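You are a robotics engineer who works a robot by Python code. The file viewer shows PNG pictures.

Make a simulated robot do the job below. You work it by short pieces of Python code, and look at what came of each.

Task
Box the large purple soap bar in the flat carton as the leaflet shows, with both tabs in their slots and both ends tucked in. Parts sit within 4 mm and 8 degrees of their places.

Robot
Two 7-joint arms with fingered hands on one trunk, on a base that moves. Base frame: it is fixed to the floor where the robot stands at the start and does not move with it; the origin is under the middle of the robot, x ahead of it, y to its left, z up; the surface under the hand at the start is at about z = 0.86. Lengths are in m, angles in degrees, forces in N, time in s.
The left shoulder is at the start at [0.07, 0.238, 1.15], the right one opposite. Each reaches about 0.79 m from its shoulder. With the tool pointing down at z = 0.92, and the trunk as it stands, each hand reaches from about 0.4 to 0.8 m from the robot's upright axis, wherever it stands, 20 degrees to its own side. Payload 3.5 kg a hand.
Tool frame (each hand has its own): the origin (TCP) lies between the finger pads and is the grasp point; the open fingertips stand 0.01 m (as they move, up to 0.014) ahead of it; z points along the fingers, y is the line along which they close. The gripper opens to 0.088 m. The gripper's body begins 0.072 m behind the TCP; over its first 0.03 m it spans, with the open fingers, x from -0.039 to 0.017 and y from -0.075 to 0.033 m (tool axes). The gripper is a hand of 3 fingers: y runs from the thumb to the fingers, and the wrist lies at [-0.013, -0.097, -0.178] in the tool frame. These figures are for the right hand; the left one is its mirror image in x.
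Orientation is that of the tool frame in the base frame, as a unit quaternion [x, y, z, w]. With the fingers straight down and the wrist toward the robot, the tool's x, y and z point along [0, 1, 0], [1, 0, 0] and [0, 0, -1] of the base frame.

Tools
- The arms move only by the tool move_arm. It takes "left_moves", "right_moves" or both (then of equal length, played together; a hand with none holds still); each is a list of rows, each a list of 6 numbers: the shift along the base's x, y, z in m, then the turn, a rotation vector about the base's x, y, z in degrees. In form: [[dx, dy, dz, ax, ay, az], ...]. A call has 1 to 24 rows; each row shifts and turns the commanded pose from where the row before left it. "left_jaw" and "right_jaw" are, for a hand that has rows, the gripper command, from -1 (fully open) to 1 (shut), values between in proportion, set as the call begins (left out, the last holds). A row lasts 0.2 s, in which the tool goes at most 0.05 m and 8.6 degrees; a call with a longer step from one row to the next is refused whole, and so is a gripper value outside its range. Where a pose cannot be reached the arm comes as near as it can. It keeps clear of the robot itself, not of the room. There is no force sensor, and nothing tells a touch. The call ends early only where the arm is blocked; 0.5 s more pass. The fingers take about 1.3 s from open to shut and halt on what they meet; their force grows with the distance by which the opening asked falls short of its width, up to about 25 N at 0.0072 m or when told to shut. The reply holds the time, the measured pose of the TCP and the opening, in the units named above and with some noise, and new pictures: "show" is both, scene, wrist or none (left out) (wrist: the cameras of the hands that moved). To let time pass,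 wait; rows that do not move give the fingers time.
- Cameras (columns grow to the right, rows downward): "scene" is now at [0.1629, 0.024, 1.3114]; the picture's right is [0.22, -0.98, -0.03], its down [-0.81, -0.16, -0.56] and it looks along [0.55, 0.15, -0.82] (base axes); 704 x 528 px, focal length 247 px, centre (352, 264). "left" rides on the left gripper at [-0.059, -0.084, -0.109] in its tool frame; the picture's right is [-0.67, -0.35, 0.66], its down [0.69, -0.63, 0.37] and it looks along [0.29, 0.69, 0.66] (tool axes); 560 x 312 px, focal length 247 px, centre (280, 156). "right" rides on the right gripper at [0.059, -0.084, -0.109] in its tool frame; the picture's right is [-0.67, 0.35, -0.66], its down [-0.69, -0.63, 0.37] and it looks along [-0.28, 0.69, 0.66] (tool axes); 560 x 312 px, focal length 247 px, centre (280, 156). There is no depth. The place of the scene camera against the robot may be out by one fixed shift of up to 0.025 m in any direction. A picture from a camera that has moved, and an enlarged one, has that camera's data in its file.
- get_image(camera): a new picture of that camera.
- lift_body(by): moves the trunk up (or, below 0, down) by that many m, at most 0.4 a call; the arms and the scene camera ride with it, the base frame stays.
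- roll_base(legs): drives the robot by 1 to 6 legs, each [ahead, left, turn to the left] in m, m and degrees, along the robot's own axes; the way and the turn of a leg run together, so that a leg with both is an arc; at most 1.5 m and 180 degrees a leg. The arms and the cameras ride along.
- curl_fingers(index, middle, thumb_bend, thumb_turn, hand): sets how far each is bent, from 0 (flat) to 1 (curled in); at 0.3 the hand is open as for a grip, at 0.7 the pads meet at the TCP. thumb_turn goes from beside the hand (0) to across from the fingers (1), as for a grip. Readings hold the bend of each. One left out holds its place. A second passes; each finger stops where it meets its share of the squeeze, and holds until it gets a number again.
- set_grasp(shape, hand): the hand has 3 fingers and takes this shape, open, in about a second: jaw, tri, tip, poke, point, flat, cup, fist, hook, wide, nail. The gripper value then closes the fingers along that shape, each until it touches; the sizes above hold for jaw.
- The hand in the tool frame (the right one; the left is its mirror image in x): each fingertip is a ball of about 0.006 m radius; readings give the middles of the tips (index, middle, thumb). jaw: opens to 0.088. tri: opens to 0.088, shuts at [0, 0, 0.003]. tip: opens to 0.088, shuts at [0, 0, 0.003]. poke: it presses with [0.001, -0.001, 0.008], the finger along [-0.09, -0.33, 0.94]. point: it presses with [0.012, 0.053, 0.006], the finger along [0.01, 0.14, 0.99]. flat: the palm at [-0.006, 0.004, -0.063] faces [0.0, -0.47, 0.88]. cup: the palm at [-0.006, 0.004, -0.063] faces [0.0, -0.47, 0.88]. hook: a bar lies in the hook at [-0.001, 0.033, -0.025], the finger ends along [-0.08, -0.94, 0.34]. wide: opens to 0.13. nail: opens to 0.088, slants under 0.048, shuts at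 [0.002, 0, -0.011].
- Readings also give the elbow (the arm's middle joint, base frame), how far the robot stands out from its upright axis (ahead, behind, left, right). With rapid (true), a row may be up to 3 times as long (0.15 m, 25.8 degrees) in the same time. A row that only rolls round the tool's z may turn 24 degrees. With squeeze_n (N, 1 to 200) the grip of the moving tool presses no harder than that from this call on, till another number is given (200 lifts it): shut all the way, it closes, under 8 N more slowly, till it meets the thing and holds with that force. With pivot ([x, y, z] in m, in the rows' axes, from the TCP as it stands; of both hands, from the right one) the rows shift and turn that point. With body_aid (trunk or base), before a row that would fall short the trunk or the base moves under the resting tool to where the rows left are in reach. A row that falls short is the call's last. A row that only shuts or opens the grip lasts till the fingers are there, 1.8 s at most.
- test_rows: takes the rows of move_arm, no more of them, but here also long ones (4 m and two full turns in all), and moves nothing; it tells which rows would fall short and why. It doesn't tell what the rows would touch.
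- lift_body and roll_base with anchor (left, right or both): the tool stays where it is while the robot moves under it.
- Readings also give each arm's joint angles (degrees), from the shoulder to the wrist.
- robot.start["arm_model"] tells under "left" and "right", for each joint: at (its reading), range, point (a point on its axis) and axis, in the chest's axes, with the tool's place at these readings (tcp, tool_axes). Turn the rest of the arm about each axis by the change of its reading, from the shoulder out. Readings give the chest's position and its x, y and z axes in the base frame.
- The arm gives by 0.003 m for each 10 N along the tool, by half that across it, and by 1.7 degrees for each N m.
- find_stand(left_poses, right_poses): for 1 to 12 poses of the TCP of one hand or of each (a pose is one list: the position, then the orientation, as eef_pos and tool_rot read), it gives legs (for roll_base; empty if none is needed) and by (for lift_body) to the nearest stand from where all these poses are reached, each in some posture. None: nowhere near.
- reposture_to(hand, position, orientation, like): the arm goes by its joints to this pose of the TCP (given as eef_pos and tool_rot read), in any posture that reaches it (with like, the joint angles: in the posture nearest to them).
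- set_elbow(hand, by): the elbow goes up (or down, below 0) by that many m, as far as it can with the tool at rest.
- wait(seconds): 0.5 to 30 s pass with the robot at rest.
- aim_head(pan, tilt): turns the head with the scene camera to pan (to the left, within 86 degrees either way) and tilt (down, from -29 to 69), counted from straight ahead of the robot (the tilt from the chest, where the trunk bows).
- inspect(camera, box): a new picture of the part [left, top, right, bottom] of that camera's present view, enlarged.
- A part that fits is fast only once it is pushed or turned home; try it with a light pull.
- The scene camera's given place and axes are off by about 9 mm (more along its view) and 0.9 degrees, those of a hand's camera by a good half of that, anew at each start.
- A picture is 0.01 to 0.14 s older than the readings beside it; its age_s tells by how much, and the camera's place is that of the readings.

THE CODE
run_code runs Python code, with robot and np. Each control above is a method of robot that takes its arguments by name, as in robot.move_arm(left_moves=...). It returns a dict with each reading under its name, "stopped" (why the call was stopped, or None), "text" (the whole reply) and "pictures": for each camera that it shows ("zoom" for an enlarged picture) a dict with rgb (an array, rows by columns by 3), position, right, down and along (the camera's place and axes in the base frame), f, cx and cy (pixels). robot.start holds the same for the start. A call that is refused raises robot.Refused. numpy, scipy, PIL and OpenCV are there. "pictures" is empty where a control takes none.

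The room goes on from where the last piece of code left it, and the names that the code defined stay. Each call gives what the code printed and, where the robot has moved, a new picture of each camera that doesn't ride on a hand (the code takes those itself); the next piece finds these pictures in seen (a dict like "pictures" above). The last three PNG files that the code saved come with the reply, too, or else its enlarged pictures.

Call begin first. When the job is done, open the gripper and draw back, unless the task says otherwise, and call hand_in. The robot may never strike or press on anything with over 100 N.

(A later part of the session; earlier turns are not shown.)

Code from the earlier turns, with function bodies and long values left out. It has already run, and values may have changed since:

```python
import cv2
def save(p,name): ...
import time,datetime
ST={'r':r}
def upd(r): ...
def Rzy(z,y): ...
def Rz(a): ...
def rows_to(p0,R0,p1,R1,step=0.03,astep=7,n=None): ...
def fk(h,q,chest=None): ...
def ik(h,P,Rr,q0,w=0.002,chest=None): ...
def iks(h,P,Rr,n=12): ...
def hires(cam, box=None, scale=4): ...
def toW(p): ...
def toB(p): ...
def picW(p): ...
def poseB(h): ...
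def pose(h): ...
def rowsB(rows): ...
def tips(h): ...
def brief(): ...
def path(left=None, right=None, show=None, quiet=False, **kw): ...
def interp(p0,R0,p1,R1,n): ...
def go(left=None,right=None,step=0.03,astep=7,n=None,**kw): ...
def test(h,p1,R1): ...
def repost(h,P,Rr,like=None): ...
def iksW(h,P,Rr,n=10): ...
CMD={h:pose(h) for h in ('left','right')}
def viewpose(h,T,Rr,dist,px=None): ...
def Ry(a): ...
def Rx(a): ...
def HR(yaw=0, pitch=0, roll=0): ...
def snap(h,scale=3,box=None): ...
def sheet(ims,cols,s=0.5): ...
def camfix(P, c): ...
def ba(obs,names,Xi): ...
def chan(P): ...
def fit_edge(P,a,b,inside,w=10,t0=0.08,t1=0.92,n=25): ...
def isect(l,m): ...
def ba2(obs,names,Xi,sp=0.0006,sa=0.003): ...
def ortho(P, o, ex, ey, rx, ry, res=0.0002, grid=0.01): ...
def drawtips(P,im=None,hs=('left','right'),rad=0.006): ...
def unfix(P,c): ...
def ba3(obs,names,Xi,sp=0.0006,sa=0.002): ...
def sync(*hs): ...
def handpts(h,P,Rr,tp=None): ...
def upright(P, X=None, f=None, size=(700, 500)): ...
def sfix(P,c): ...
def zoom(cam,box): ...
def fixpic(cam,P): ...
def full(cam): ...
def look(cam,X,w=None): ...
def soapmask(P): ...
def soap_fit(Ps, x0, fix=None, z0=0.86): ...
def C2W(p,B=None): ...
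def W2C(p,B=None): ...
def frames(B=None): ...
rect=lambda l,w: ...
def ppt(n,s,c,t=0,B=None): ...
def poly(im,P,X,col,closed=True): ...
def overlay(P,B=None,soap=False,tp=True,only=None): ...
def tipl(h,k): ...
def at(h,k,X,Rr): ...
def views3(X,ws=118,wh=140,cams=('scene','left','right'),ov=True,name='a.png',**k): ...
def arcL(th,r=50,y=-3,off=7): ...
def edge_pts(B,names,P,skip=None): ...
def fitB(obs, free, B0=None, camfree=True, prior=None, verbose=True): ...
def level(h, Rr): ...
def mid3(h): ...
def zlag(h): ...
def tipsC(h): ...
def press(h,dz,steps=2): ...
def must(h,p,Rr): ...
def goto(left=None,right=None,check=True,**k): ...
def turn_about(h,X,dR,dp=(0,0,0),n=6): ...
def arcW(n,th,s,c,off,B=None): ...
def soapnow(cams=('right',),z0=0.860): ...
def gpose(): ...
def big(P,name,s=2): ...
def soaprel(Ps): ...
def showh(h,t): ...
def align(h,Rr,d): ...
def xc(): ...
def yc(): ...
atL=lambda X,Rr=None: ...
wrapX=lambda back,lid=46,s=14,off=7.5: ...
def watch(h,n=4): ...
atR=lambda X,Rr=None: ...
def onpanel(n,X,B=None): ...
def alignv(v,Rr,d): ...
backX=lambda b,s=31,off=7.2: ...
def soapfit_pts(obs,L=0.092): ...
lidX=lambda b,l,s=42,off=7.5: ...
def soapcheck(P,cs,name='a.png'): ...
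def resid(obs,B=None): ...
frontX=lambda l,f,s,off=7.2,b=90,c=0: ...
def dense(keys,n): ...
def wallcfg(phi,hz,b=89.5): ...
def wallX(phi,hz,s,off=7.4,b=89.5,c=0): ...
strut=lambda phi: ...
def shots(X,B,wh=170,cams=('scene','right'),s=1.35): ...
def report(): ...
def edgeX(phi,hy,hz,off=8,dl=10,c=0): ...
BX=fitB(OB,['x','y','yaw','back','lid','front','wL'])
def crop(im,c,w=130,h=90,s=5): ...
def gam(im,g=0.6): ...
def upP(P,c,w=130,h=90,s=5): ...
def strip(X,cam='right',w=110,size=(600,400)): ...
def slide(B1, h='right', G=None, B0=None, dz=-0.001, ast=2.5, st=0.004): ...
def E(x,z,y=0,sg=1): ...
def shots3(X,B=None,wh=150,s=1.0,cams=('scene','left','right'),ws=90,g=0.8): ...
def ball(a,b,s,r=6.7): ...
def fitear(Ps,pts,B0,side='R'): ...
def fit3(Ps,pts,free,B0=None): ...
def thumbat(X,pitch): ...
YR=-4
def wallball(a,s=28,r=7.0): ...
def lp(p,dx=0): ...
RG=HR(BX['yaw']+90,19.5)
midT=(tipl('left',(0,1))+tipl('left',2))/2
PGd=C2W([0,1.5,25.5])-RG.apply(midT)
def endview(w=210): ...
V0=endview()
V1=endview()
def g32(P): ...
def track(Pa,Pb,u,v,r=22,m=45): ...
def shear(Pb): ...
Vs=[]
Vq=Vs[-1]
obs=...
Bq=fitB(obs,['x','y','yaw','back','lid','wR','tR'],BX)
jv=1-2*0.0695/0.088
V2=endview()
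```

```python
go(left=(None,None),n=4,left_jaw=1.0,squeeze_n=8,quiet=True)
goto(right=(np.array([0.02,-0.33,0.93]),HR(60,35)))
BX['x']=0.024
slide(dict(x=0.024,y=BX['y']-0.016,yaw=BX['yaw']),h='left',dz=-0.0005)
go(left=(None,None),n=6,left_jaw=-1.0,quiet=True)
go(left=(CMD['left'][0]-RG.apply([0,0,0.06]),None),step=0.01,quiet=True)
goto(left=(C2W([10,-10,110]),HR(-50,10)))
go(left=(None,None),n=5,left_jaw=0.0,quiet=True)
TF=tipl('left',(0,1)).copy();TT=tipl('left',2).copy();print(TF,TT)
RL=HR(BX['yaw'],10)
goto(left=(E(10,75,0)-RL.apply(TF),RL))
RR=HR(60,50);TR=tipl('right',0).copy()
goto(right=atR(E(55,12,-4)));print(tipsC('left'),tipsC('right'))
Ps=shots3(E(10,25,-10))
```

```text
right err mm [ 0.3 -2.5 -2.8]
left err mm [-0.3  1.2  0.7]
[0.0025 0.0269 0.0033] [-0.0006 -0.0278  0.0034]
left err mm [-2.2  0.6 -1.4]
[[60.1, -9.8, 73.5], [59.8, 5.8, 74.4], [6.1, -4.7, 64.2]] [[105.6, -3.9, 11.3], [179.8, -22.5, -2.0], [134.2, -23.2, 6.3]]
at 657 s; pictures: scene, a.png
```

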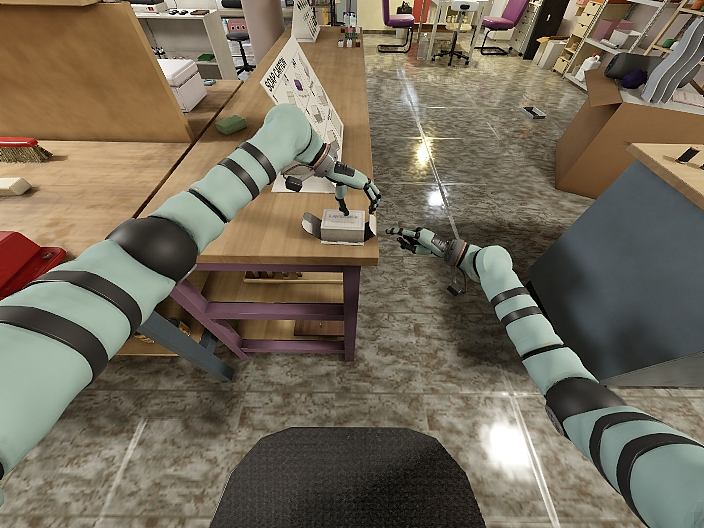

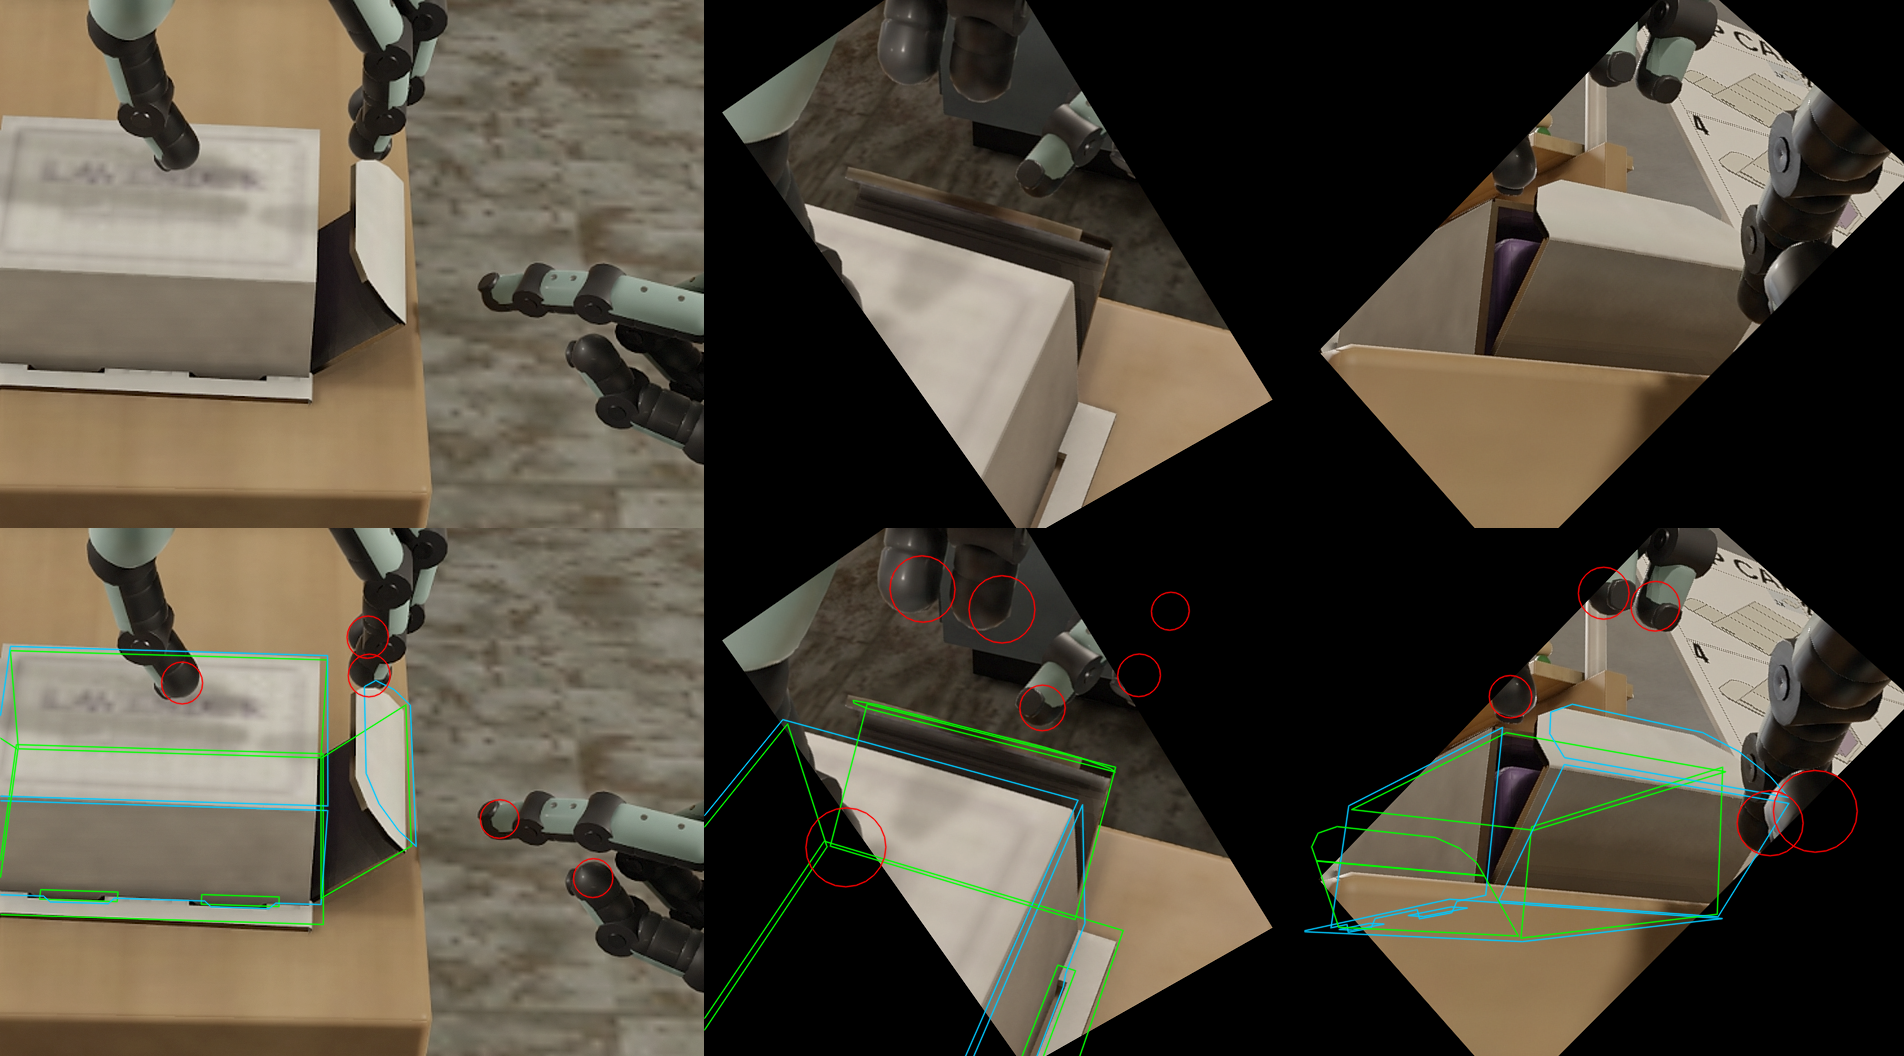

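```python
Bn=fit3(Ps,{'scene':[('lid',-1,50,-1,320,130),('lid',66.7,50,-1,317,283),('lid',-1,-50,-1,3,116),('base',-42,50.7,1,311,399),('tR',0,-31,-1,406,323),('tR',24,-19,1,351,250)],'left':[('lid',66.7,50,-1,1073,284),('base',-42,50.7,1,1116,414)],'right':[('lid',66.7,50,-1,1492,199),('wR',35.5,-31,-1,1549,237),('tR',24,-19,-1,1561,180)]},['x','y','yaw','wR','tR'])
BX.update(Bn)
def still(n=4):
    A=[]
    for i in range(n):
        upd(robot.wait(seconds=0.5));A.append(np.r_[np.array(tipsC('left')).ravel(),np.array(tipsC('right')).ravel()])
    A=np.array(A);print('spread L',np.ptp(A,axis=0)[:9].round(1),'R',np.ptp(A,axis=0)[9:].round(1))
still()
print(ST['r']['left_fingertips'],ST['r']['right_fingertips'])
```

```text
{'x': 0.0241, 'y': -0.1455, 'yaw': -91.8, 'back': 85.1, 'lid': 95.4, 'front': 85.0, 'wR': 43.3, 'tR': 88.6, 'wL': 41.8, 'tL': -0.7} cam [ 0.4  0.2  0.3 -1.2 -0.  -0.   0.1 -0.1  0. ] rms 1.15 max 4.8
spread L [0. 0. 0. 0. 0. 0. 0. 0. 0.] R [0. 0. 0. 0. 0. 0. 0. 0. 0.]
[[-0.0053, 0.027, 0.0037], [0.0103, 0.0268, 0.0028], [-0.0006, -0.0278, 0.0034]] [[0.012, 0.0521, 0.0005], [-0.0078, -0.0055, -0.0476], [0.015, 0.0262, -0.0226]]
at 659 s; pictures: scene
```

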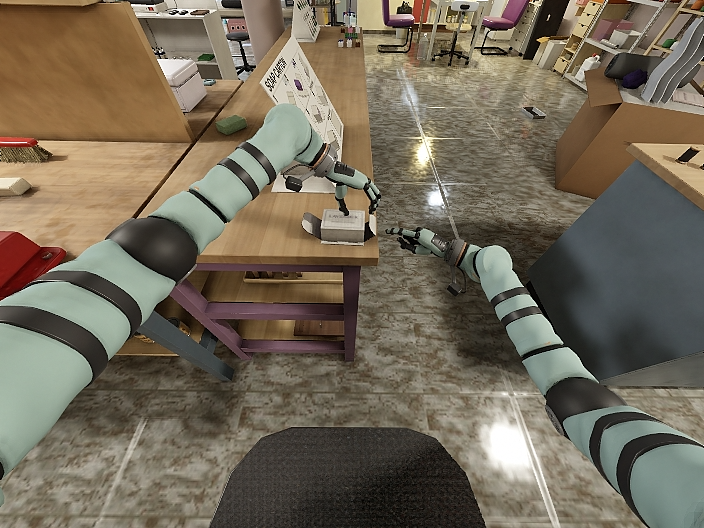

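```python
TT=np.array([0.0,-0.028,0.0034]);TR=np.array([0.012,0.0525,0.0])
XT=E(11-55.5,50,0)
goto(left=thumbat(XT,10),step=0.006);print(tipsC('left'))
press('left',0.0062,steps=2)
XTc=CMD['left'][0]+CMD['left'][1].apply(TT)
def wb(a): return atR(E(*wallball(a,27,8.0)+np.array([0.8,-1]),YR))
goto(right=atR(E(34,11,YR)),step=0.005)
path(right=[wb(a) for a in (38,41,44,46)],quiet=True)
path(left=[lp(p,dx) for p,dx in ((8,0),(5,0),(2,0),(0,0),(-2,-0.3),(-4,-0.6),(-5.5,-1),(-7,-1.3))],quiet=True)
print(tipsC('right'),zlag('right'),tipsC('left'),zlag('left'))
Ps=shots3(E(12,30,-10),dict(BX,wR=46,tR=112),ws=70,wh=120)
```

```text
left err mm [-1.3  0.   1.2]
[[60.4, -6.6, 60.4], [60.1, 9.0, 61.3], [6.4, -1.8, 51.2]]
left lag [-0.4 -0.1  1.3] [[60.5, -5.7, 57.4], [60.2, 9.9, 58.3], [6.5, -0.9, 48.2]]
left lag [-0.3 -1.4  3.6] [[61.9, -5.5, 56.5], [61.5, 10.1, 57.5], [6.5, -0.1, 46.7]]
right err mm [ 0.5 -0.   1.2]
[[75.8, -5.0, 14.0], [150.2, -22.6, 0.6], [104.6, -23.9, 9.0]] [-1.3  0.3  0.7] [[60.9, -6.3, 40.6], [62.0, 8.4, 41.4], [6.4, -0.4, 48.5]] [-1.2 -1.4  3.8]
at 669 s; pictures: scene, a.png
```

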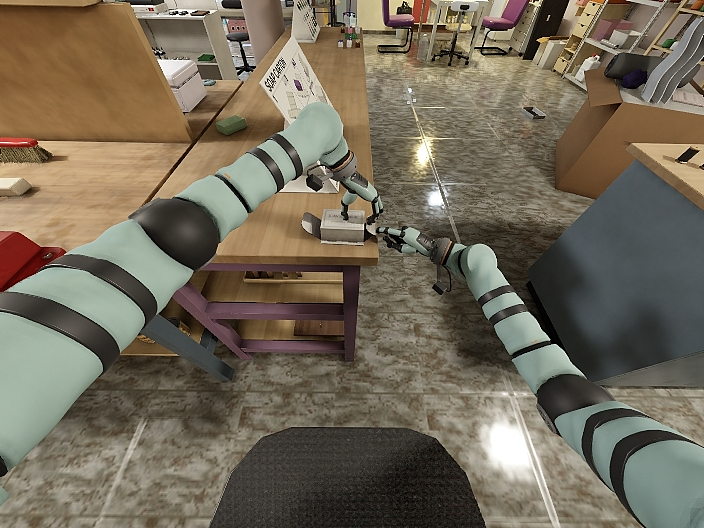

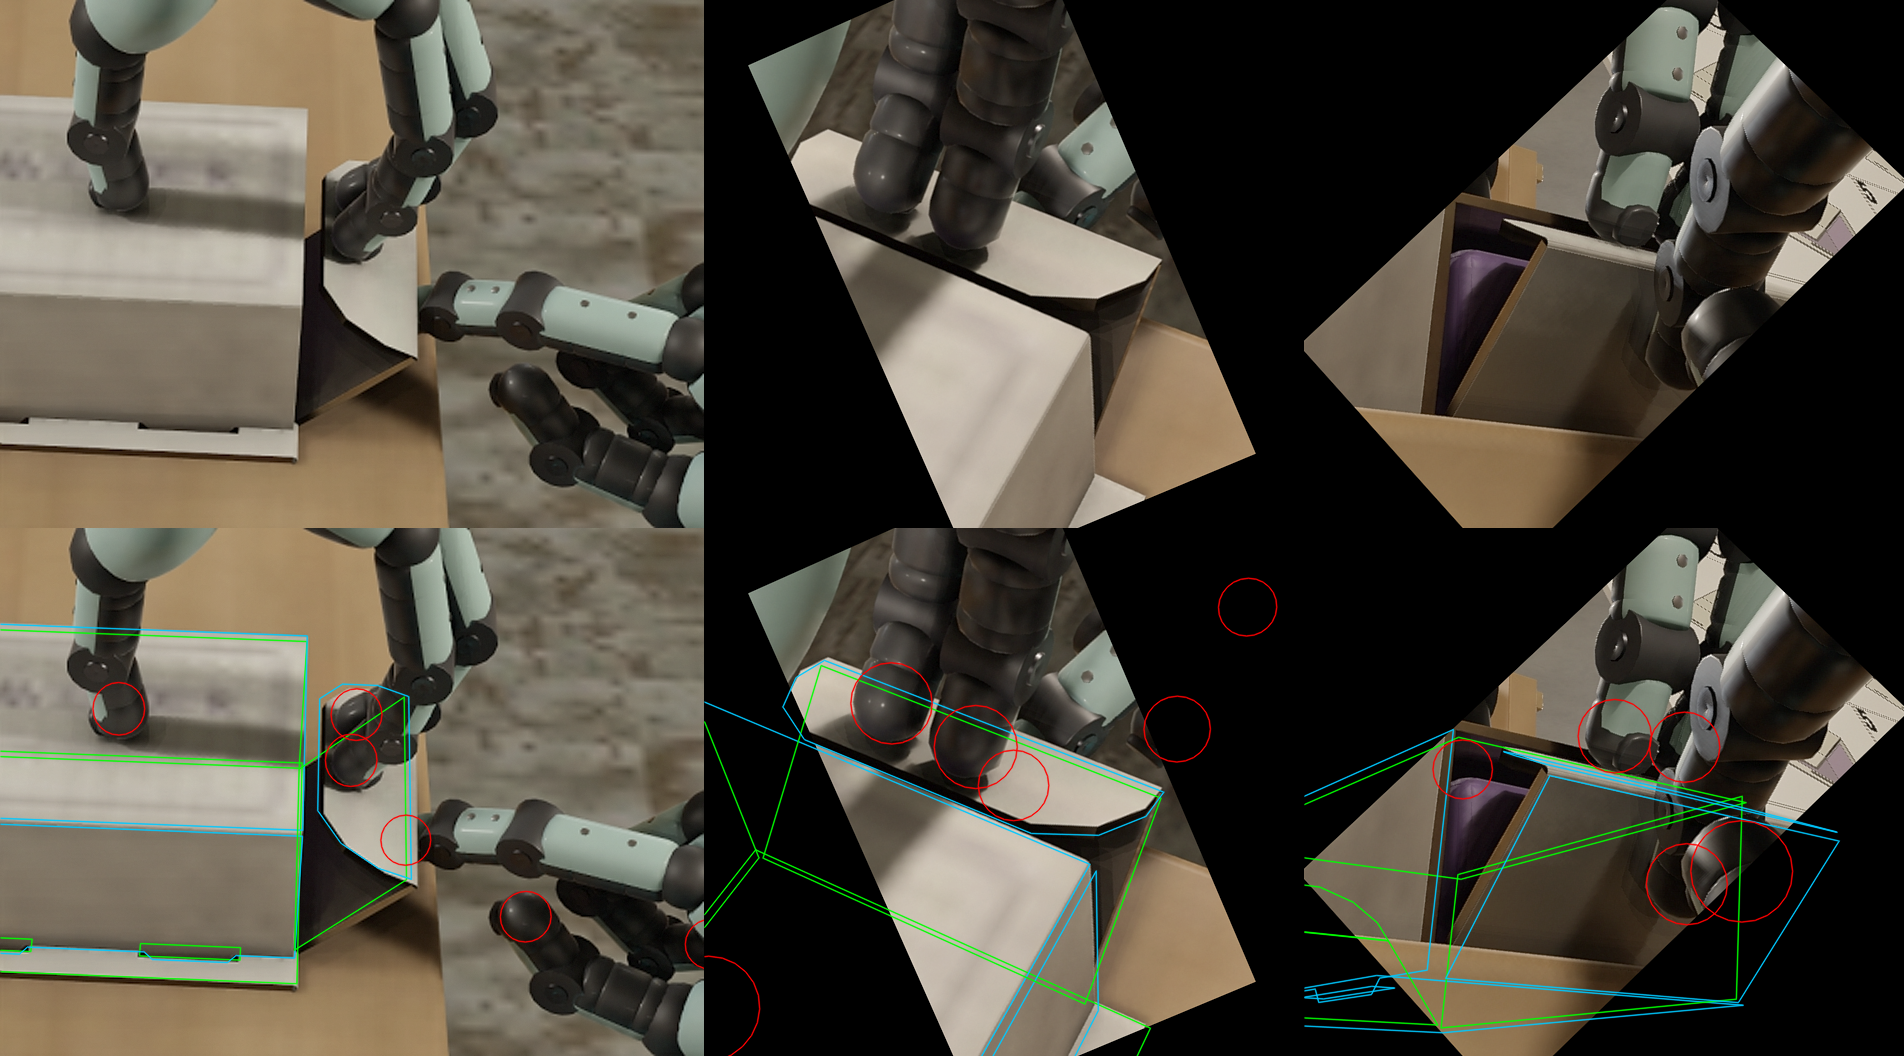

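```python
path(left=[lp(p,dx) for p,dx in ((-7.5,-1.6),(-8,-1.8))],quiet=True)
path(right=[wb(a) for a in (48,50,52,54,56,58)],quiet=True)
print(tipsC('right'),zlag('right'),tipsC('left'),zlag('left'))
Ps=shots3(E(12,30,-10),dict(BX,wR=55,tR=110),ws=70,wh=120)
```

```text
[[73.6, -3.4, 18.2], [146.8, -21.9, 5.4], [101.2, -23.3, 13.8]] [-0.7  0.3  0.7] [[59.3, -5.1, 37.9], [60.5, 9.0, 38.2], [4.1, 0.3, 47.9]] [ 0.1 -0.5  2.2]
at 671 s; pictures: scene, a.png
```

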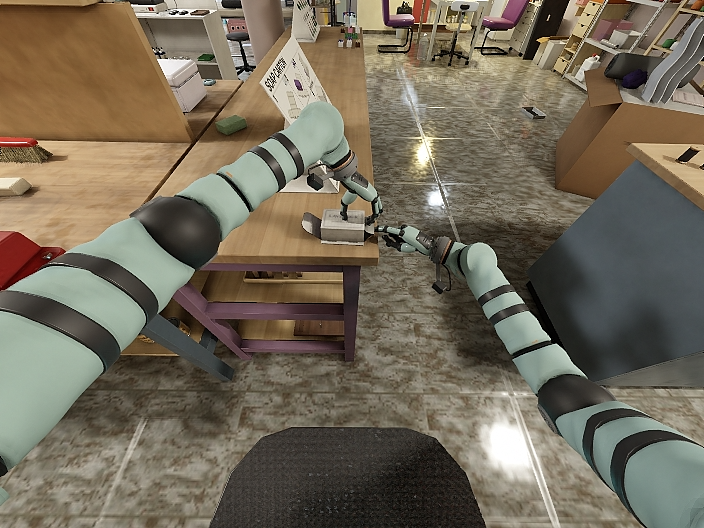

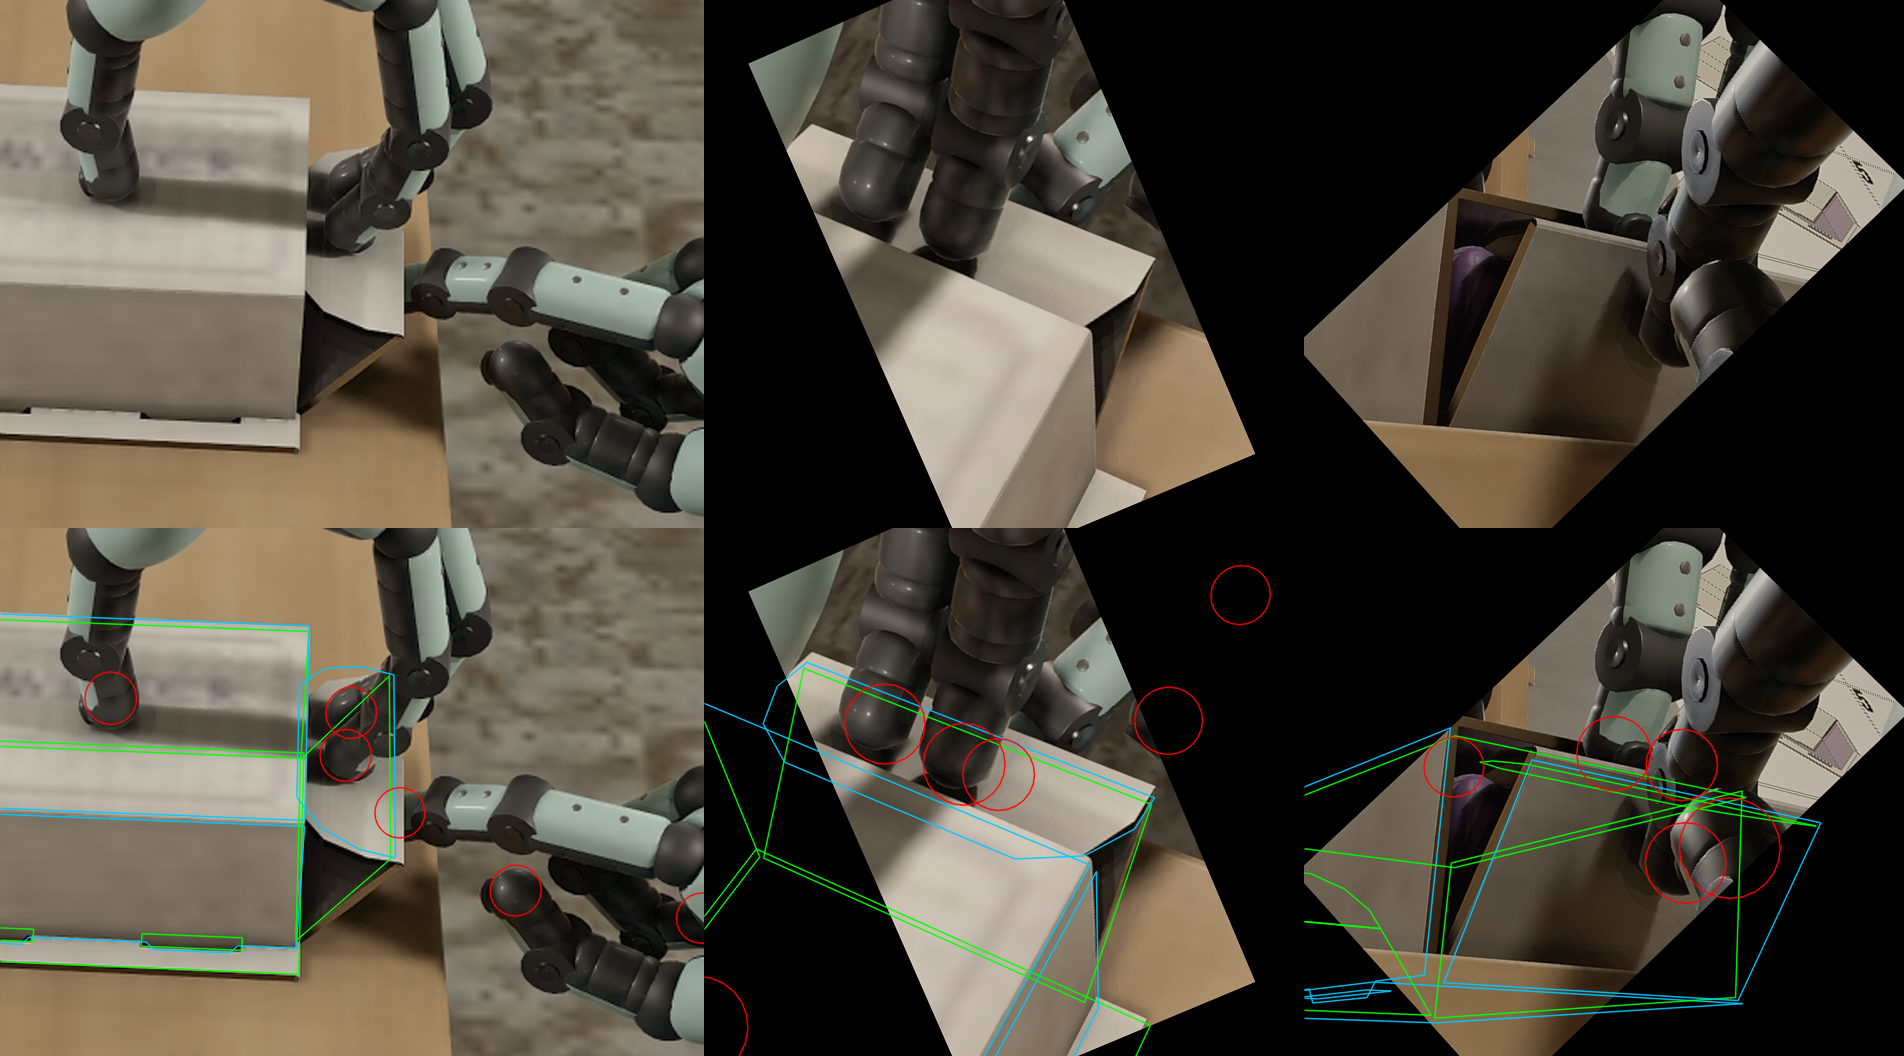

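```python
path(left=[lp(p,-1.8) for p in (-7.2,-6.5)],quiet=True)
path(right=[wb(a) for a in (60,62,64,65)],left=[lp(p,-1.8) for p in (-6.3,-6,-5.7,-5.3)],quiet=True)
print(tipsC('right'),zlag('right'),tipsC('left'),zlag('left'))
Ps=shots3(E(12,30,-10),dict(BX,wR=61,tR=108),ws=70,wh=120)
```

```text
[[71.2, -6.4, 20.4], [145.4, -23.1, 7.2], [99.8, -24.6, 15.5]] [-2.  -0.7 -0.1] [[61.0, -5.5, 41.8], [61.8, 8.4, 39.9], [4.9, -0.1, 47.1]] [-0.7 -1.2  2.6]
at 673 s; pictures: scene, a.png
```

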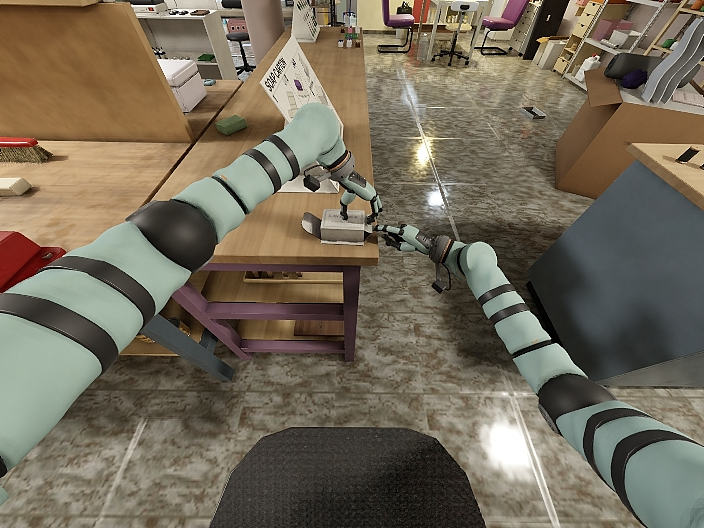

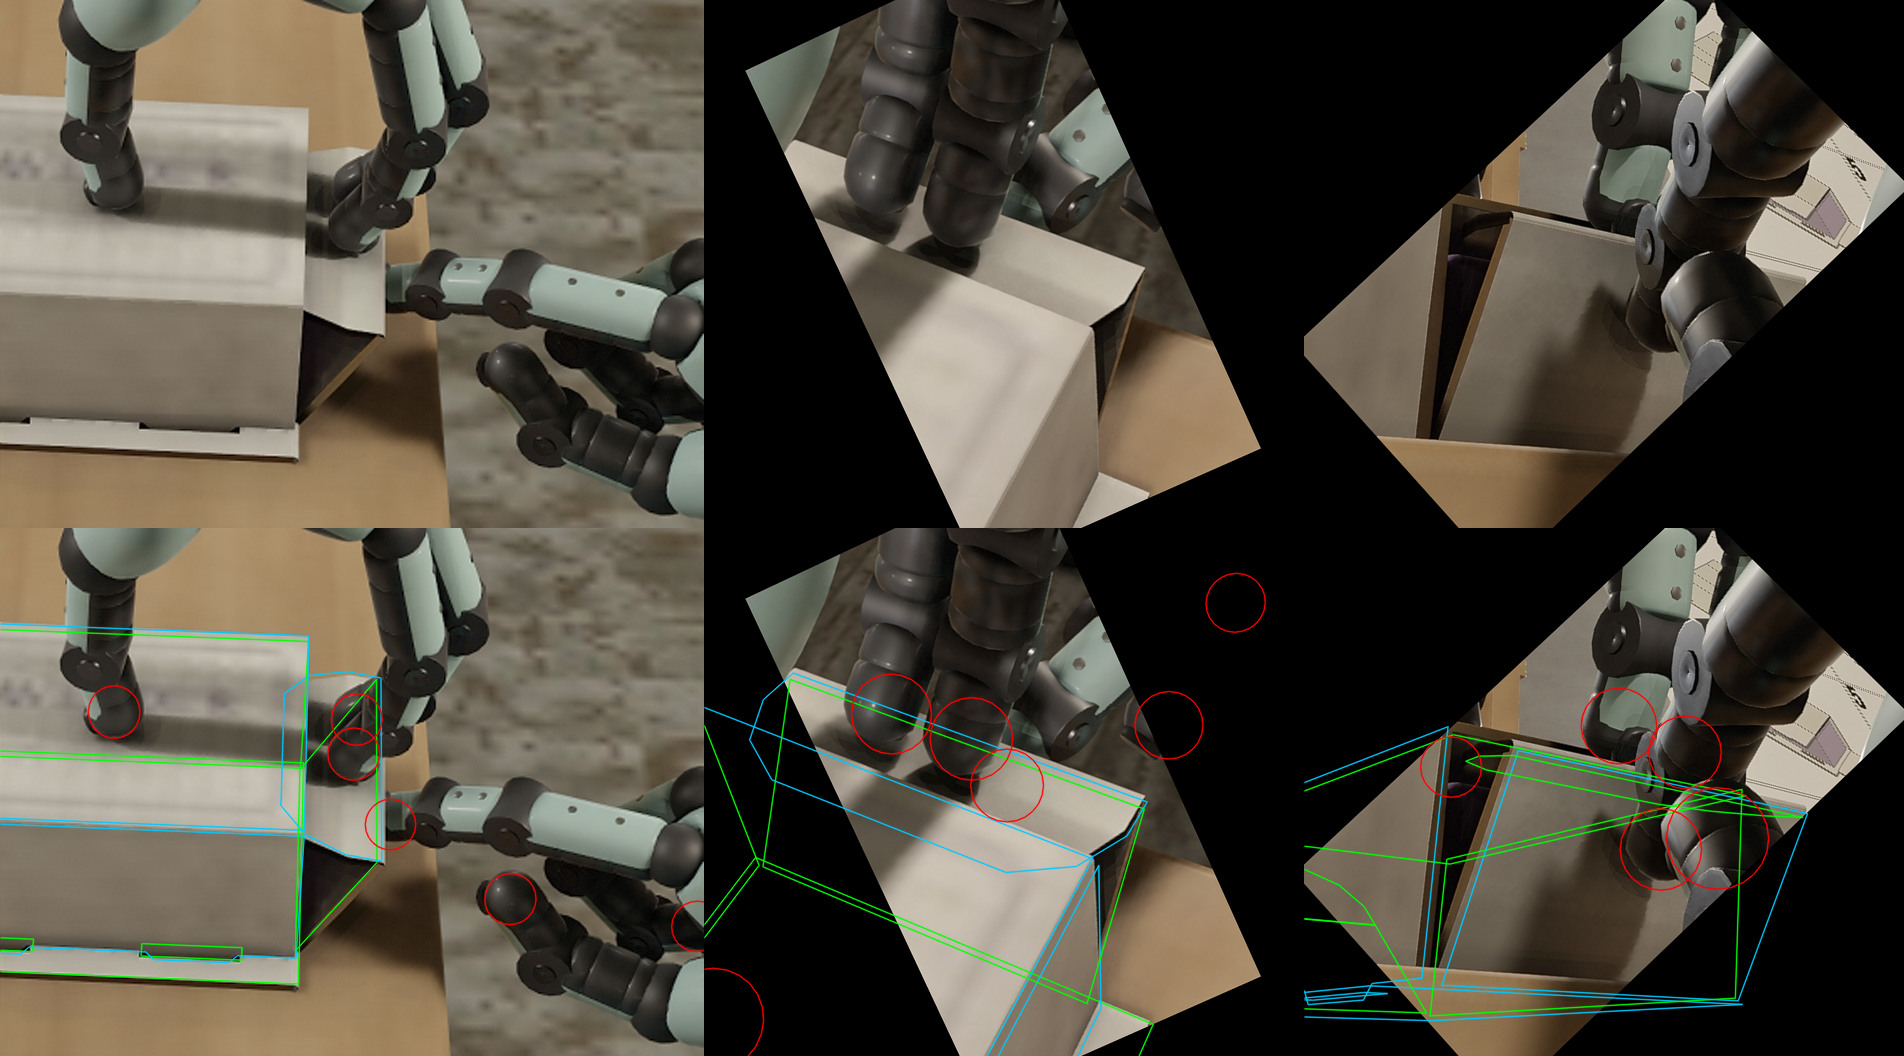

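```python
path(left=[lp(p,-1.8) for p in (-4,-2,0,2,4)],quiet=True)
path(right=[wb(a) for a in (67,69,71)],quiet=True)
print(tipsC('right'),zlag('right'))
go(left=(CMD['left'][0]+[0,0,0.008],None),n=4,quiet=True)
go(left=(CMD['left'][0]+[0,0,0.04],None),n=4,quiet=True)
Ps=shots3(E(12,30,-10),dict(BX,wR=66,tR=102),ws=70,wh=120)
```

```text
[[69.3, -4.3, 21.9], [143.3, -21.8, 9.4], [97.7, -23.3, 17.6]] [-0.7 -1.1  0.2]
at 678 s; pictures: scene, a.png
```

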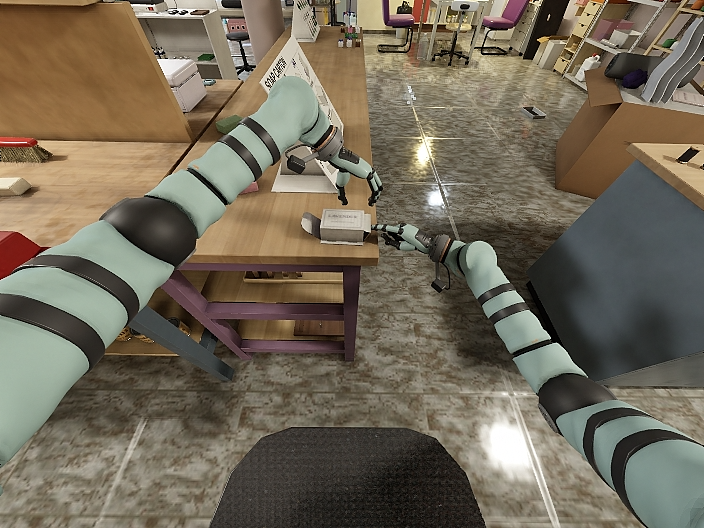

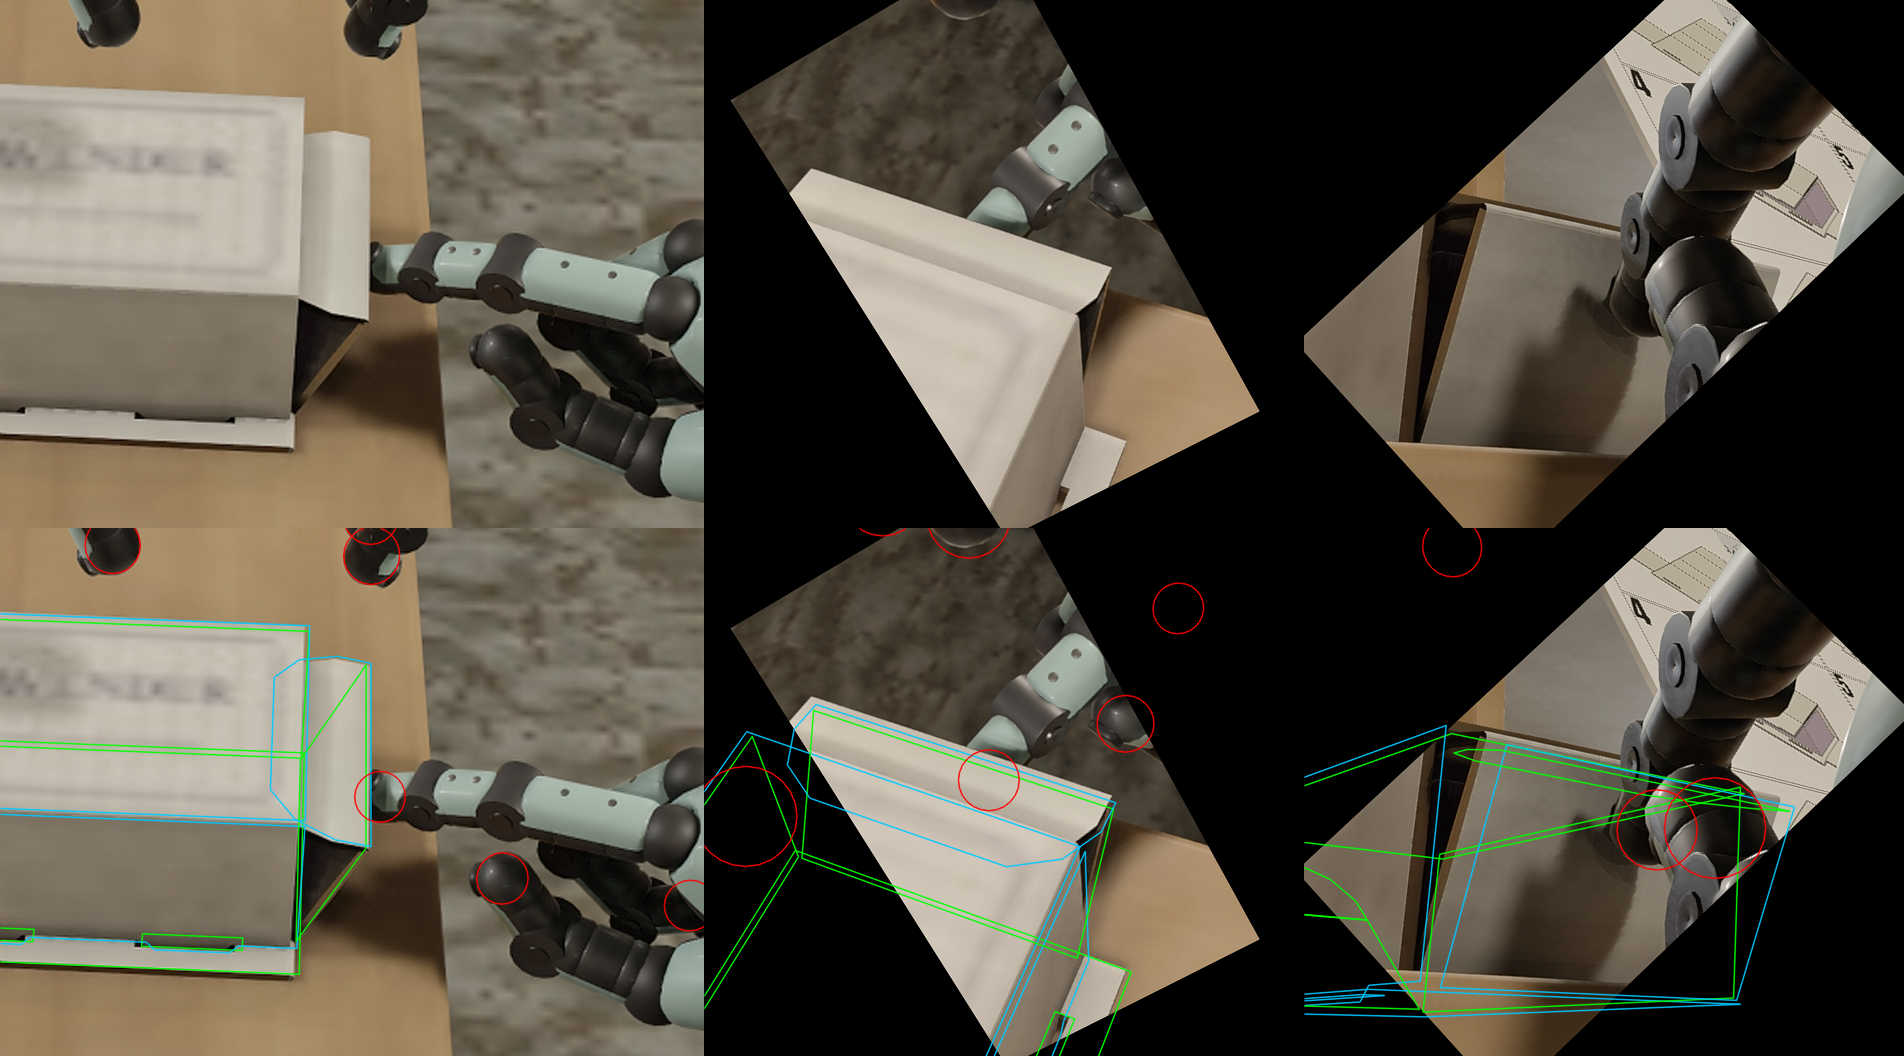

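```python
BX['y']+=0.001;BX['wR']=65;BX['tR']=102
goto(left=(C2W([0,-15,110]),HR(-45,15)))
go(left=(None,None),n=5,left_jaw=-1.0,quiet=True)
RG=HR(BX['yaw']+90,19.5);midT=np.array([0.001,-0.0004,0.002])
PGd=C2W([-3,2.0,25.5])-RG.apply(midT)
goto(left=(PGd-RG.apply([0,0,0.05]),RG));goto(left=(PGd,RG),step=0.007);print(tipsC('left'))
go(left=(None,None),n=1,left_jaw=1.0,squeeze_n=6,quiet=True);go(left=(None,None),n=3,quiet=True)
go(left=(None,None),n=4,left_jaw=1.0,squeeze_n=20,quiet=True)
print(tipsC('left'),ST['r']['left_width'],zlag('left'),tipsC('right'),zlag('right'))
Ps=shots3(E(5,30,-20),ws=70,wh=120)
```

```text
[[2.5, 47.6, 41.6], [-11.5, 49.1, 39.5], [-2.5, -45.3, 9.7]]
[[2.6, 41.6, 39.2], [-12.6, 41.3, 38.6], [-2.1, -35.7, 12.7]] 0.0674 [-0.8  0.4  0.1] [[69.4, -4.6, 24.4], [143.9, -22.5, 9.8], [98.3, -24.0, 18.1]] [-1.4 -0.6  0.7]
at 696 s; pictures: scene, a.png
```

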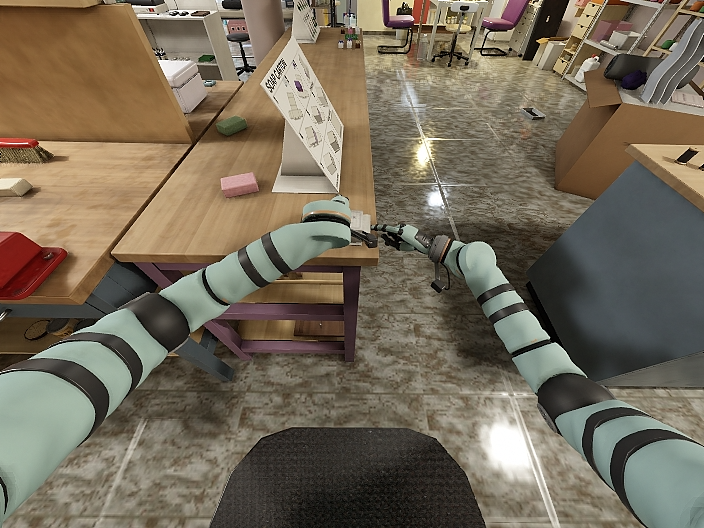

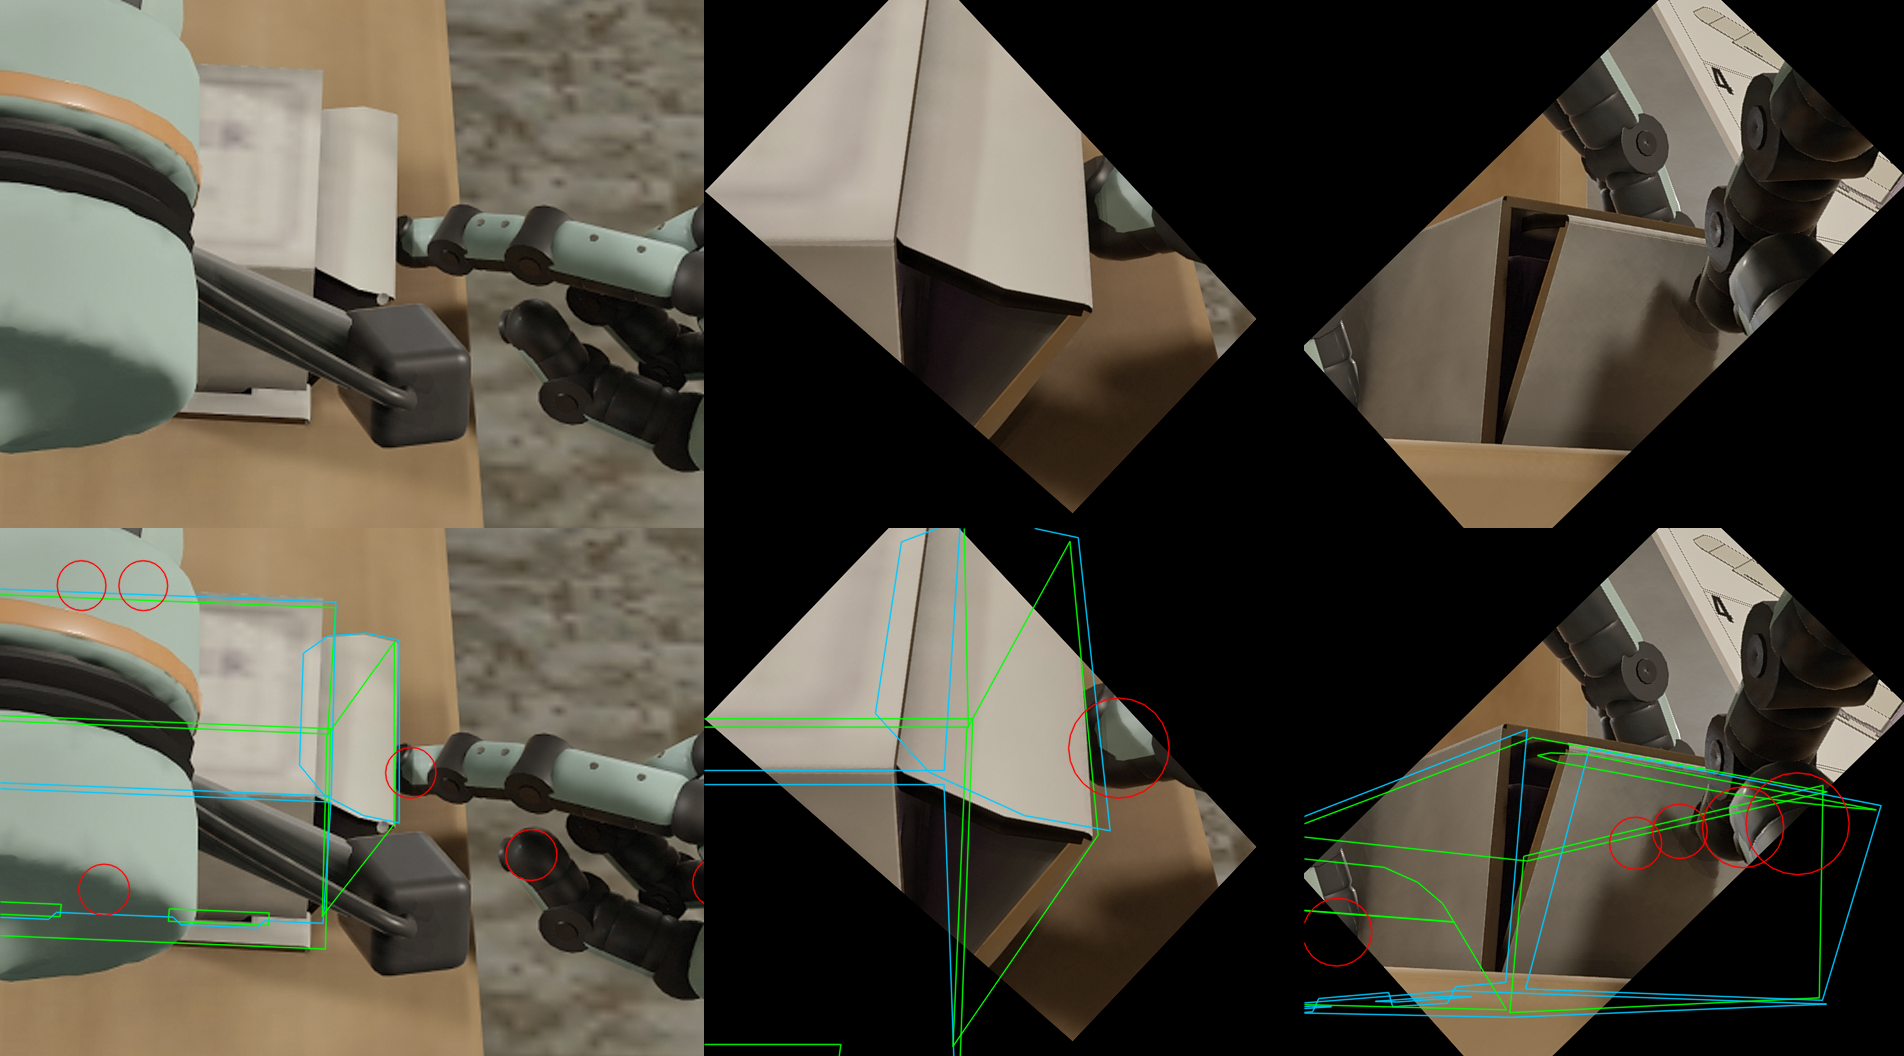

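```python
Bn=fit3(Ps,{'scene':[('lid',-1,50,-1,322,71),('lid',66.7,50,-1,315,269),('base',-42,50.7,1,309,419),('tR',0,31,-1,398,114)],'left':[('lid',66.7,50,-1,896,241),('tR',0,-31,-1,1092,307)],'right':[('lid',66.7,50,-1,1505,196),('wR',35.5,-31,-1,1569,217)]},['x','y','yaw','back','lid','wR'],dict(BX,wR=61,tR=104))
BX.update(Bn)
def lv(w=90):
    X=E(4,34,-28);Pq=upright(look('left',X,w),X,size=(450,420),f=1500);return gam(Pq['rgb'],0.7)
ims=[]
for aa in [(66,68,70,72),(74,76),(78,80),(82,84)]:
    path(right=[wb(a) for a in aa],quiet=True)
    print(aa[-1],tipsC('right')[0],zlag('right'),tipsC('left'),zlag('left'));ims.append(lv())
save(np.hstack(ims),'b.png')
```

```text
{'x': 0.0245, 'y': -0.1406, 'yaw': -92.5, 'back': 84.3, 'lid': 96.5, 'front': 85.0, 'wR': 60.4, 'tR': 104.0, 'wL': 41.8, 'tL': -0.7} cam [-0.2  0.5 -0.2 -0.2 -0.1 -0.9  1.3 -0.2 -1.2] rms 1.94 max 5.3
72 [71.0, -6.1, 23.9] [-2.1 -1.7  1.9] [[6.0, 41.4, 39.3], [-9.2, 41.0, 38.7], [2.2, -35.9, 12.8]] [-0.8  0.4  0.2]
76 [69.6, -4.5, 25.8] [-0.4 -1.9  2.7] [[2.9, 41.6, 37.5], [-11.0, 41.5, 37.7], [-1.0, -35.5, 10.8]] [-0.2  2.1 -0.8]
80 [66.5, -3.4, 25.4] [-0.7 -2.1  1.3] [[4.3, 40.5, 37.8], [-9.6, 40.3, 38.0], [0.6, -36.7, 11.1]] [-1.4  0.6 -0.5]
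84 [65.2, -4.5, 25.9] [-1.8 -2.5  1. ] [[3.8, 40.7, 37.9], [-10.1, 40.5, 38.1], [-0.8, -35.5, 12.7]] [-1.1  1.1 -0.4]
at 700 s; pictures: scene, b.png
```

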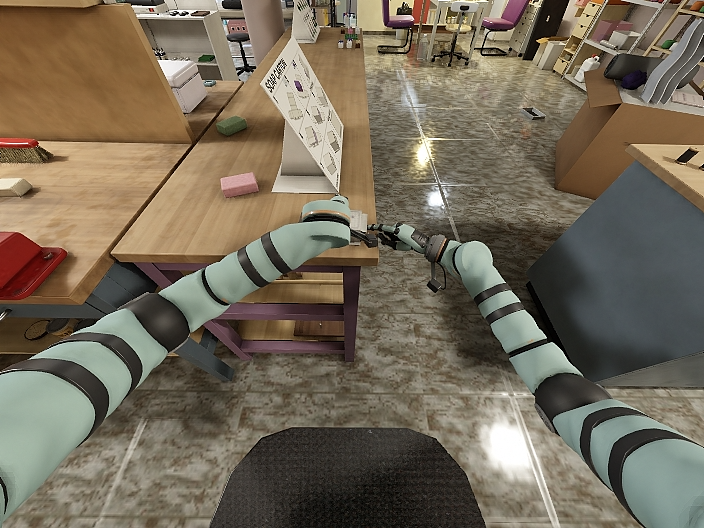

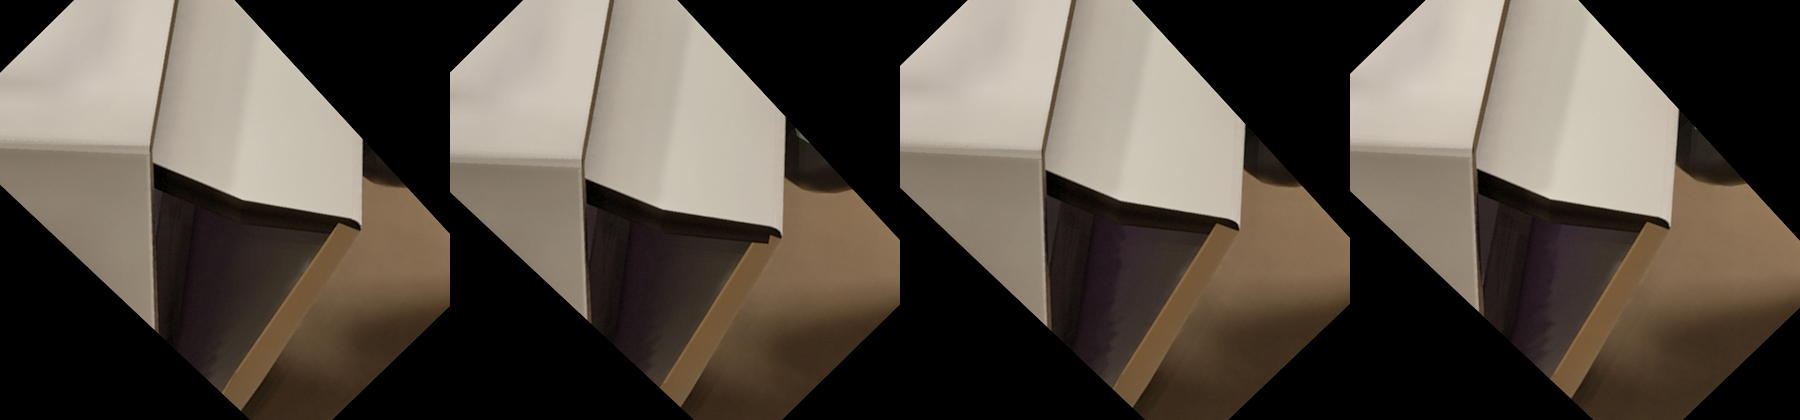

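```python
ims=[]
p0=CMD['right'][0].copy()
for dx in (0.002,0.004):
    go(right=(p0-xc()*dx,None),n=2,quiet=True)
    print(dx,tipsC('right')[0],zlag('right'),tipsC('left'),zlag('left'));ims.append(lv())
go(right=(p0+xc()*0.002,None),n=3,quiet=True);ims.append(lv());print(tipsC('right')[0],zlag('right'))
save(np.hstack(ims),'b.png')
```

```text
0.002 [64.7, -3.1, 26.7] [-0.  -2.8  1.3] [[2.6, 41.8, 38.5], [-11.3, 41.6, 38.8], [-1.9, -34.4, 13.1]] [-0.   2.2  0.1]
0.004 [63.5, -2.7, 26.9] [ 0.3 -4.6  1.1] [[1.5, 42.1, 39.2], [-11.3, 43.2, 40.1], [-2.3, -34.1, 13.6]] [0.3 2.6 0.6]
[64.4, -3.7, 26.5] [-0.2 -0.8 -1.3]
at 702 s; pictures: scene, b.png
```

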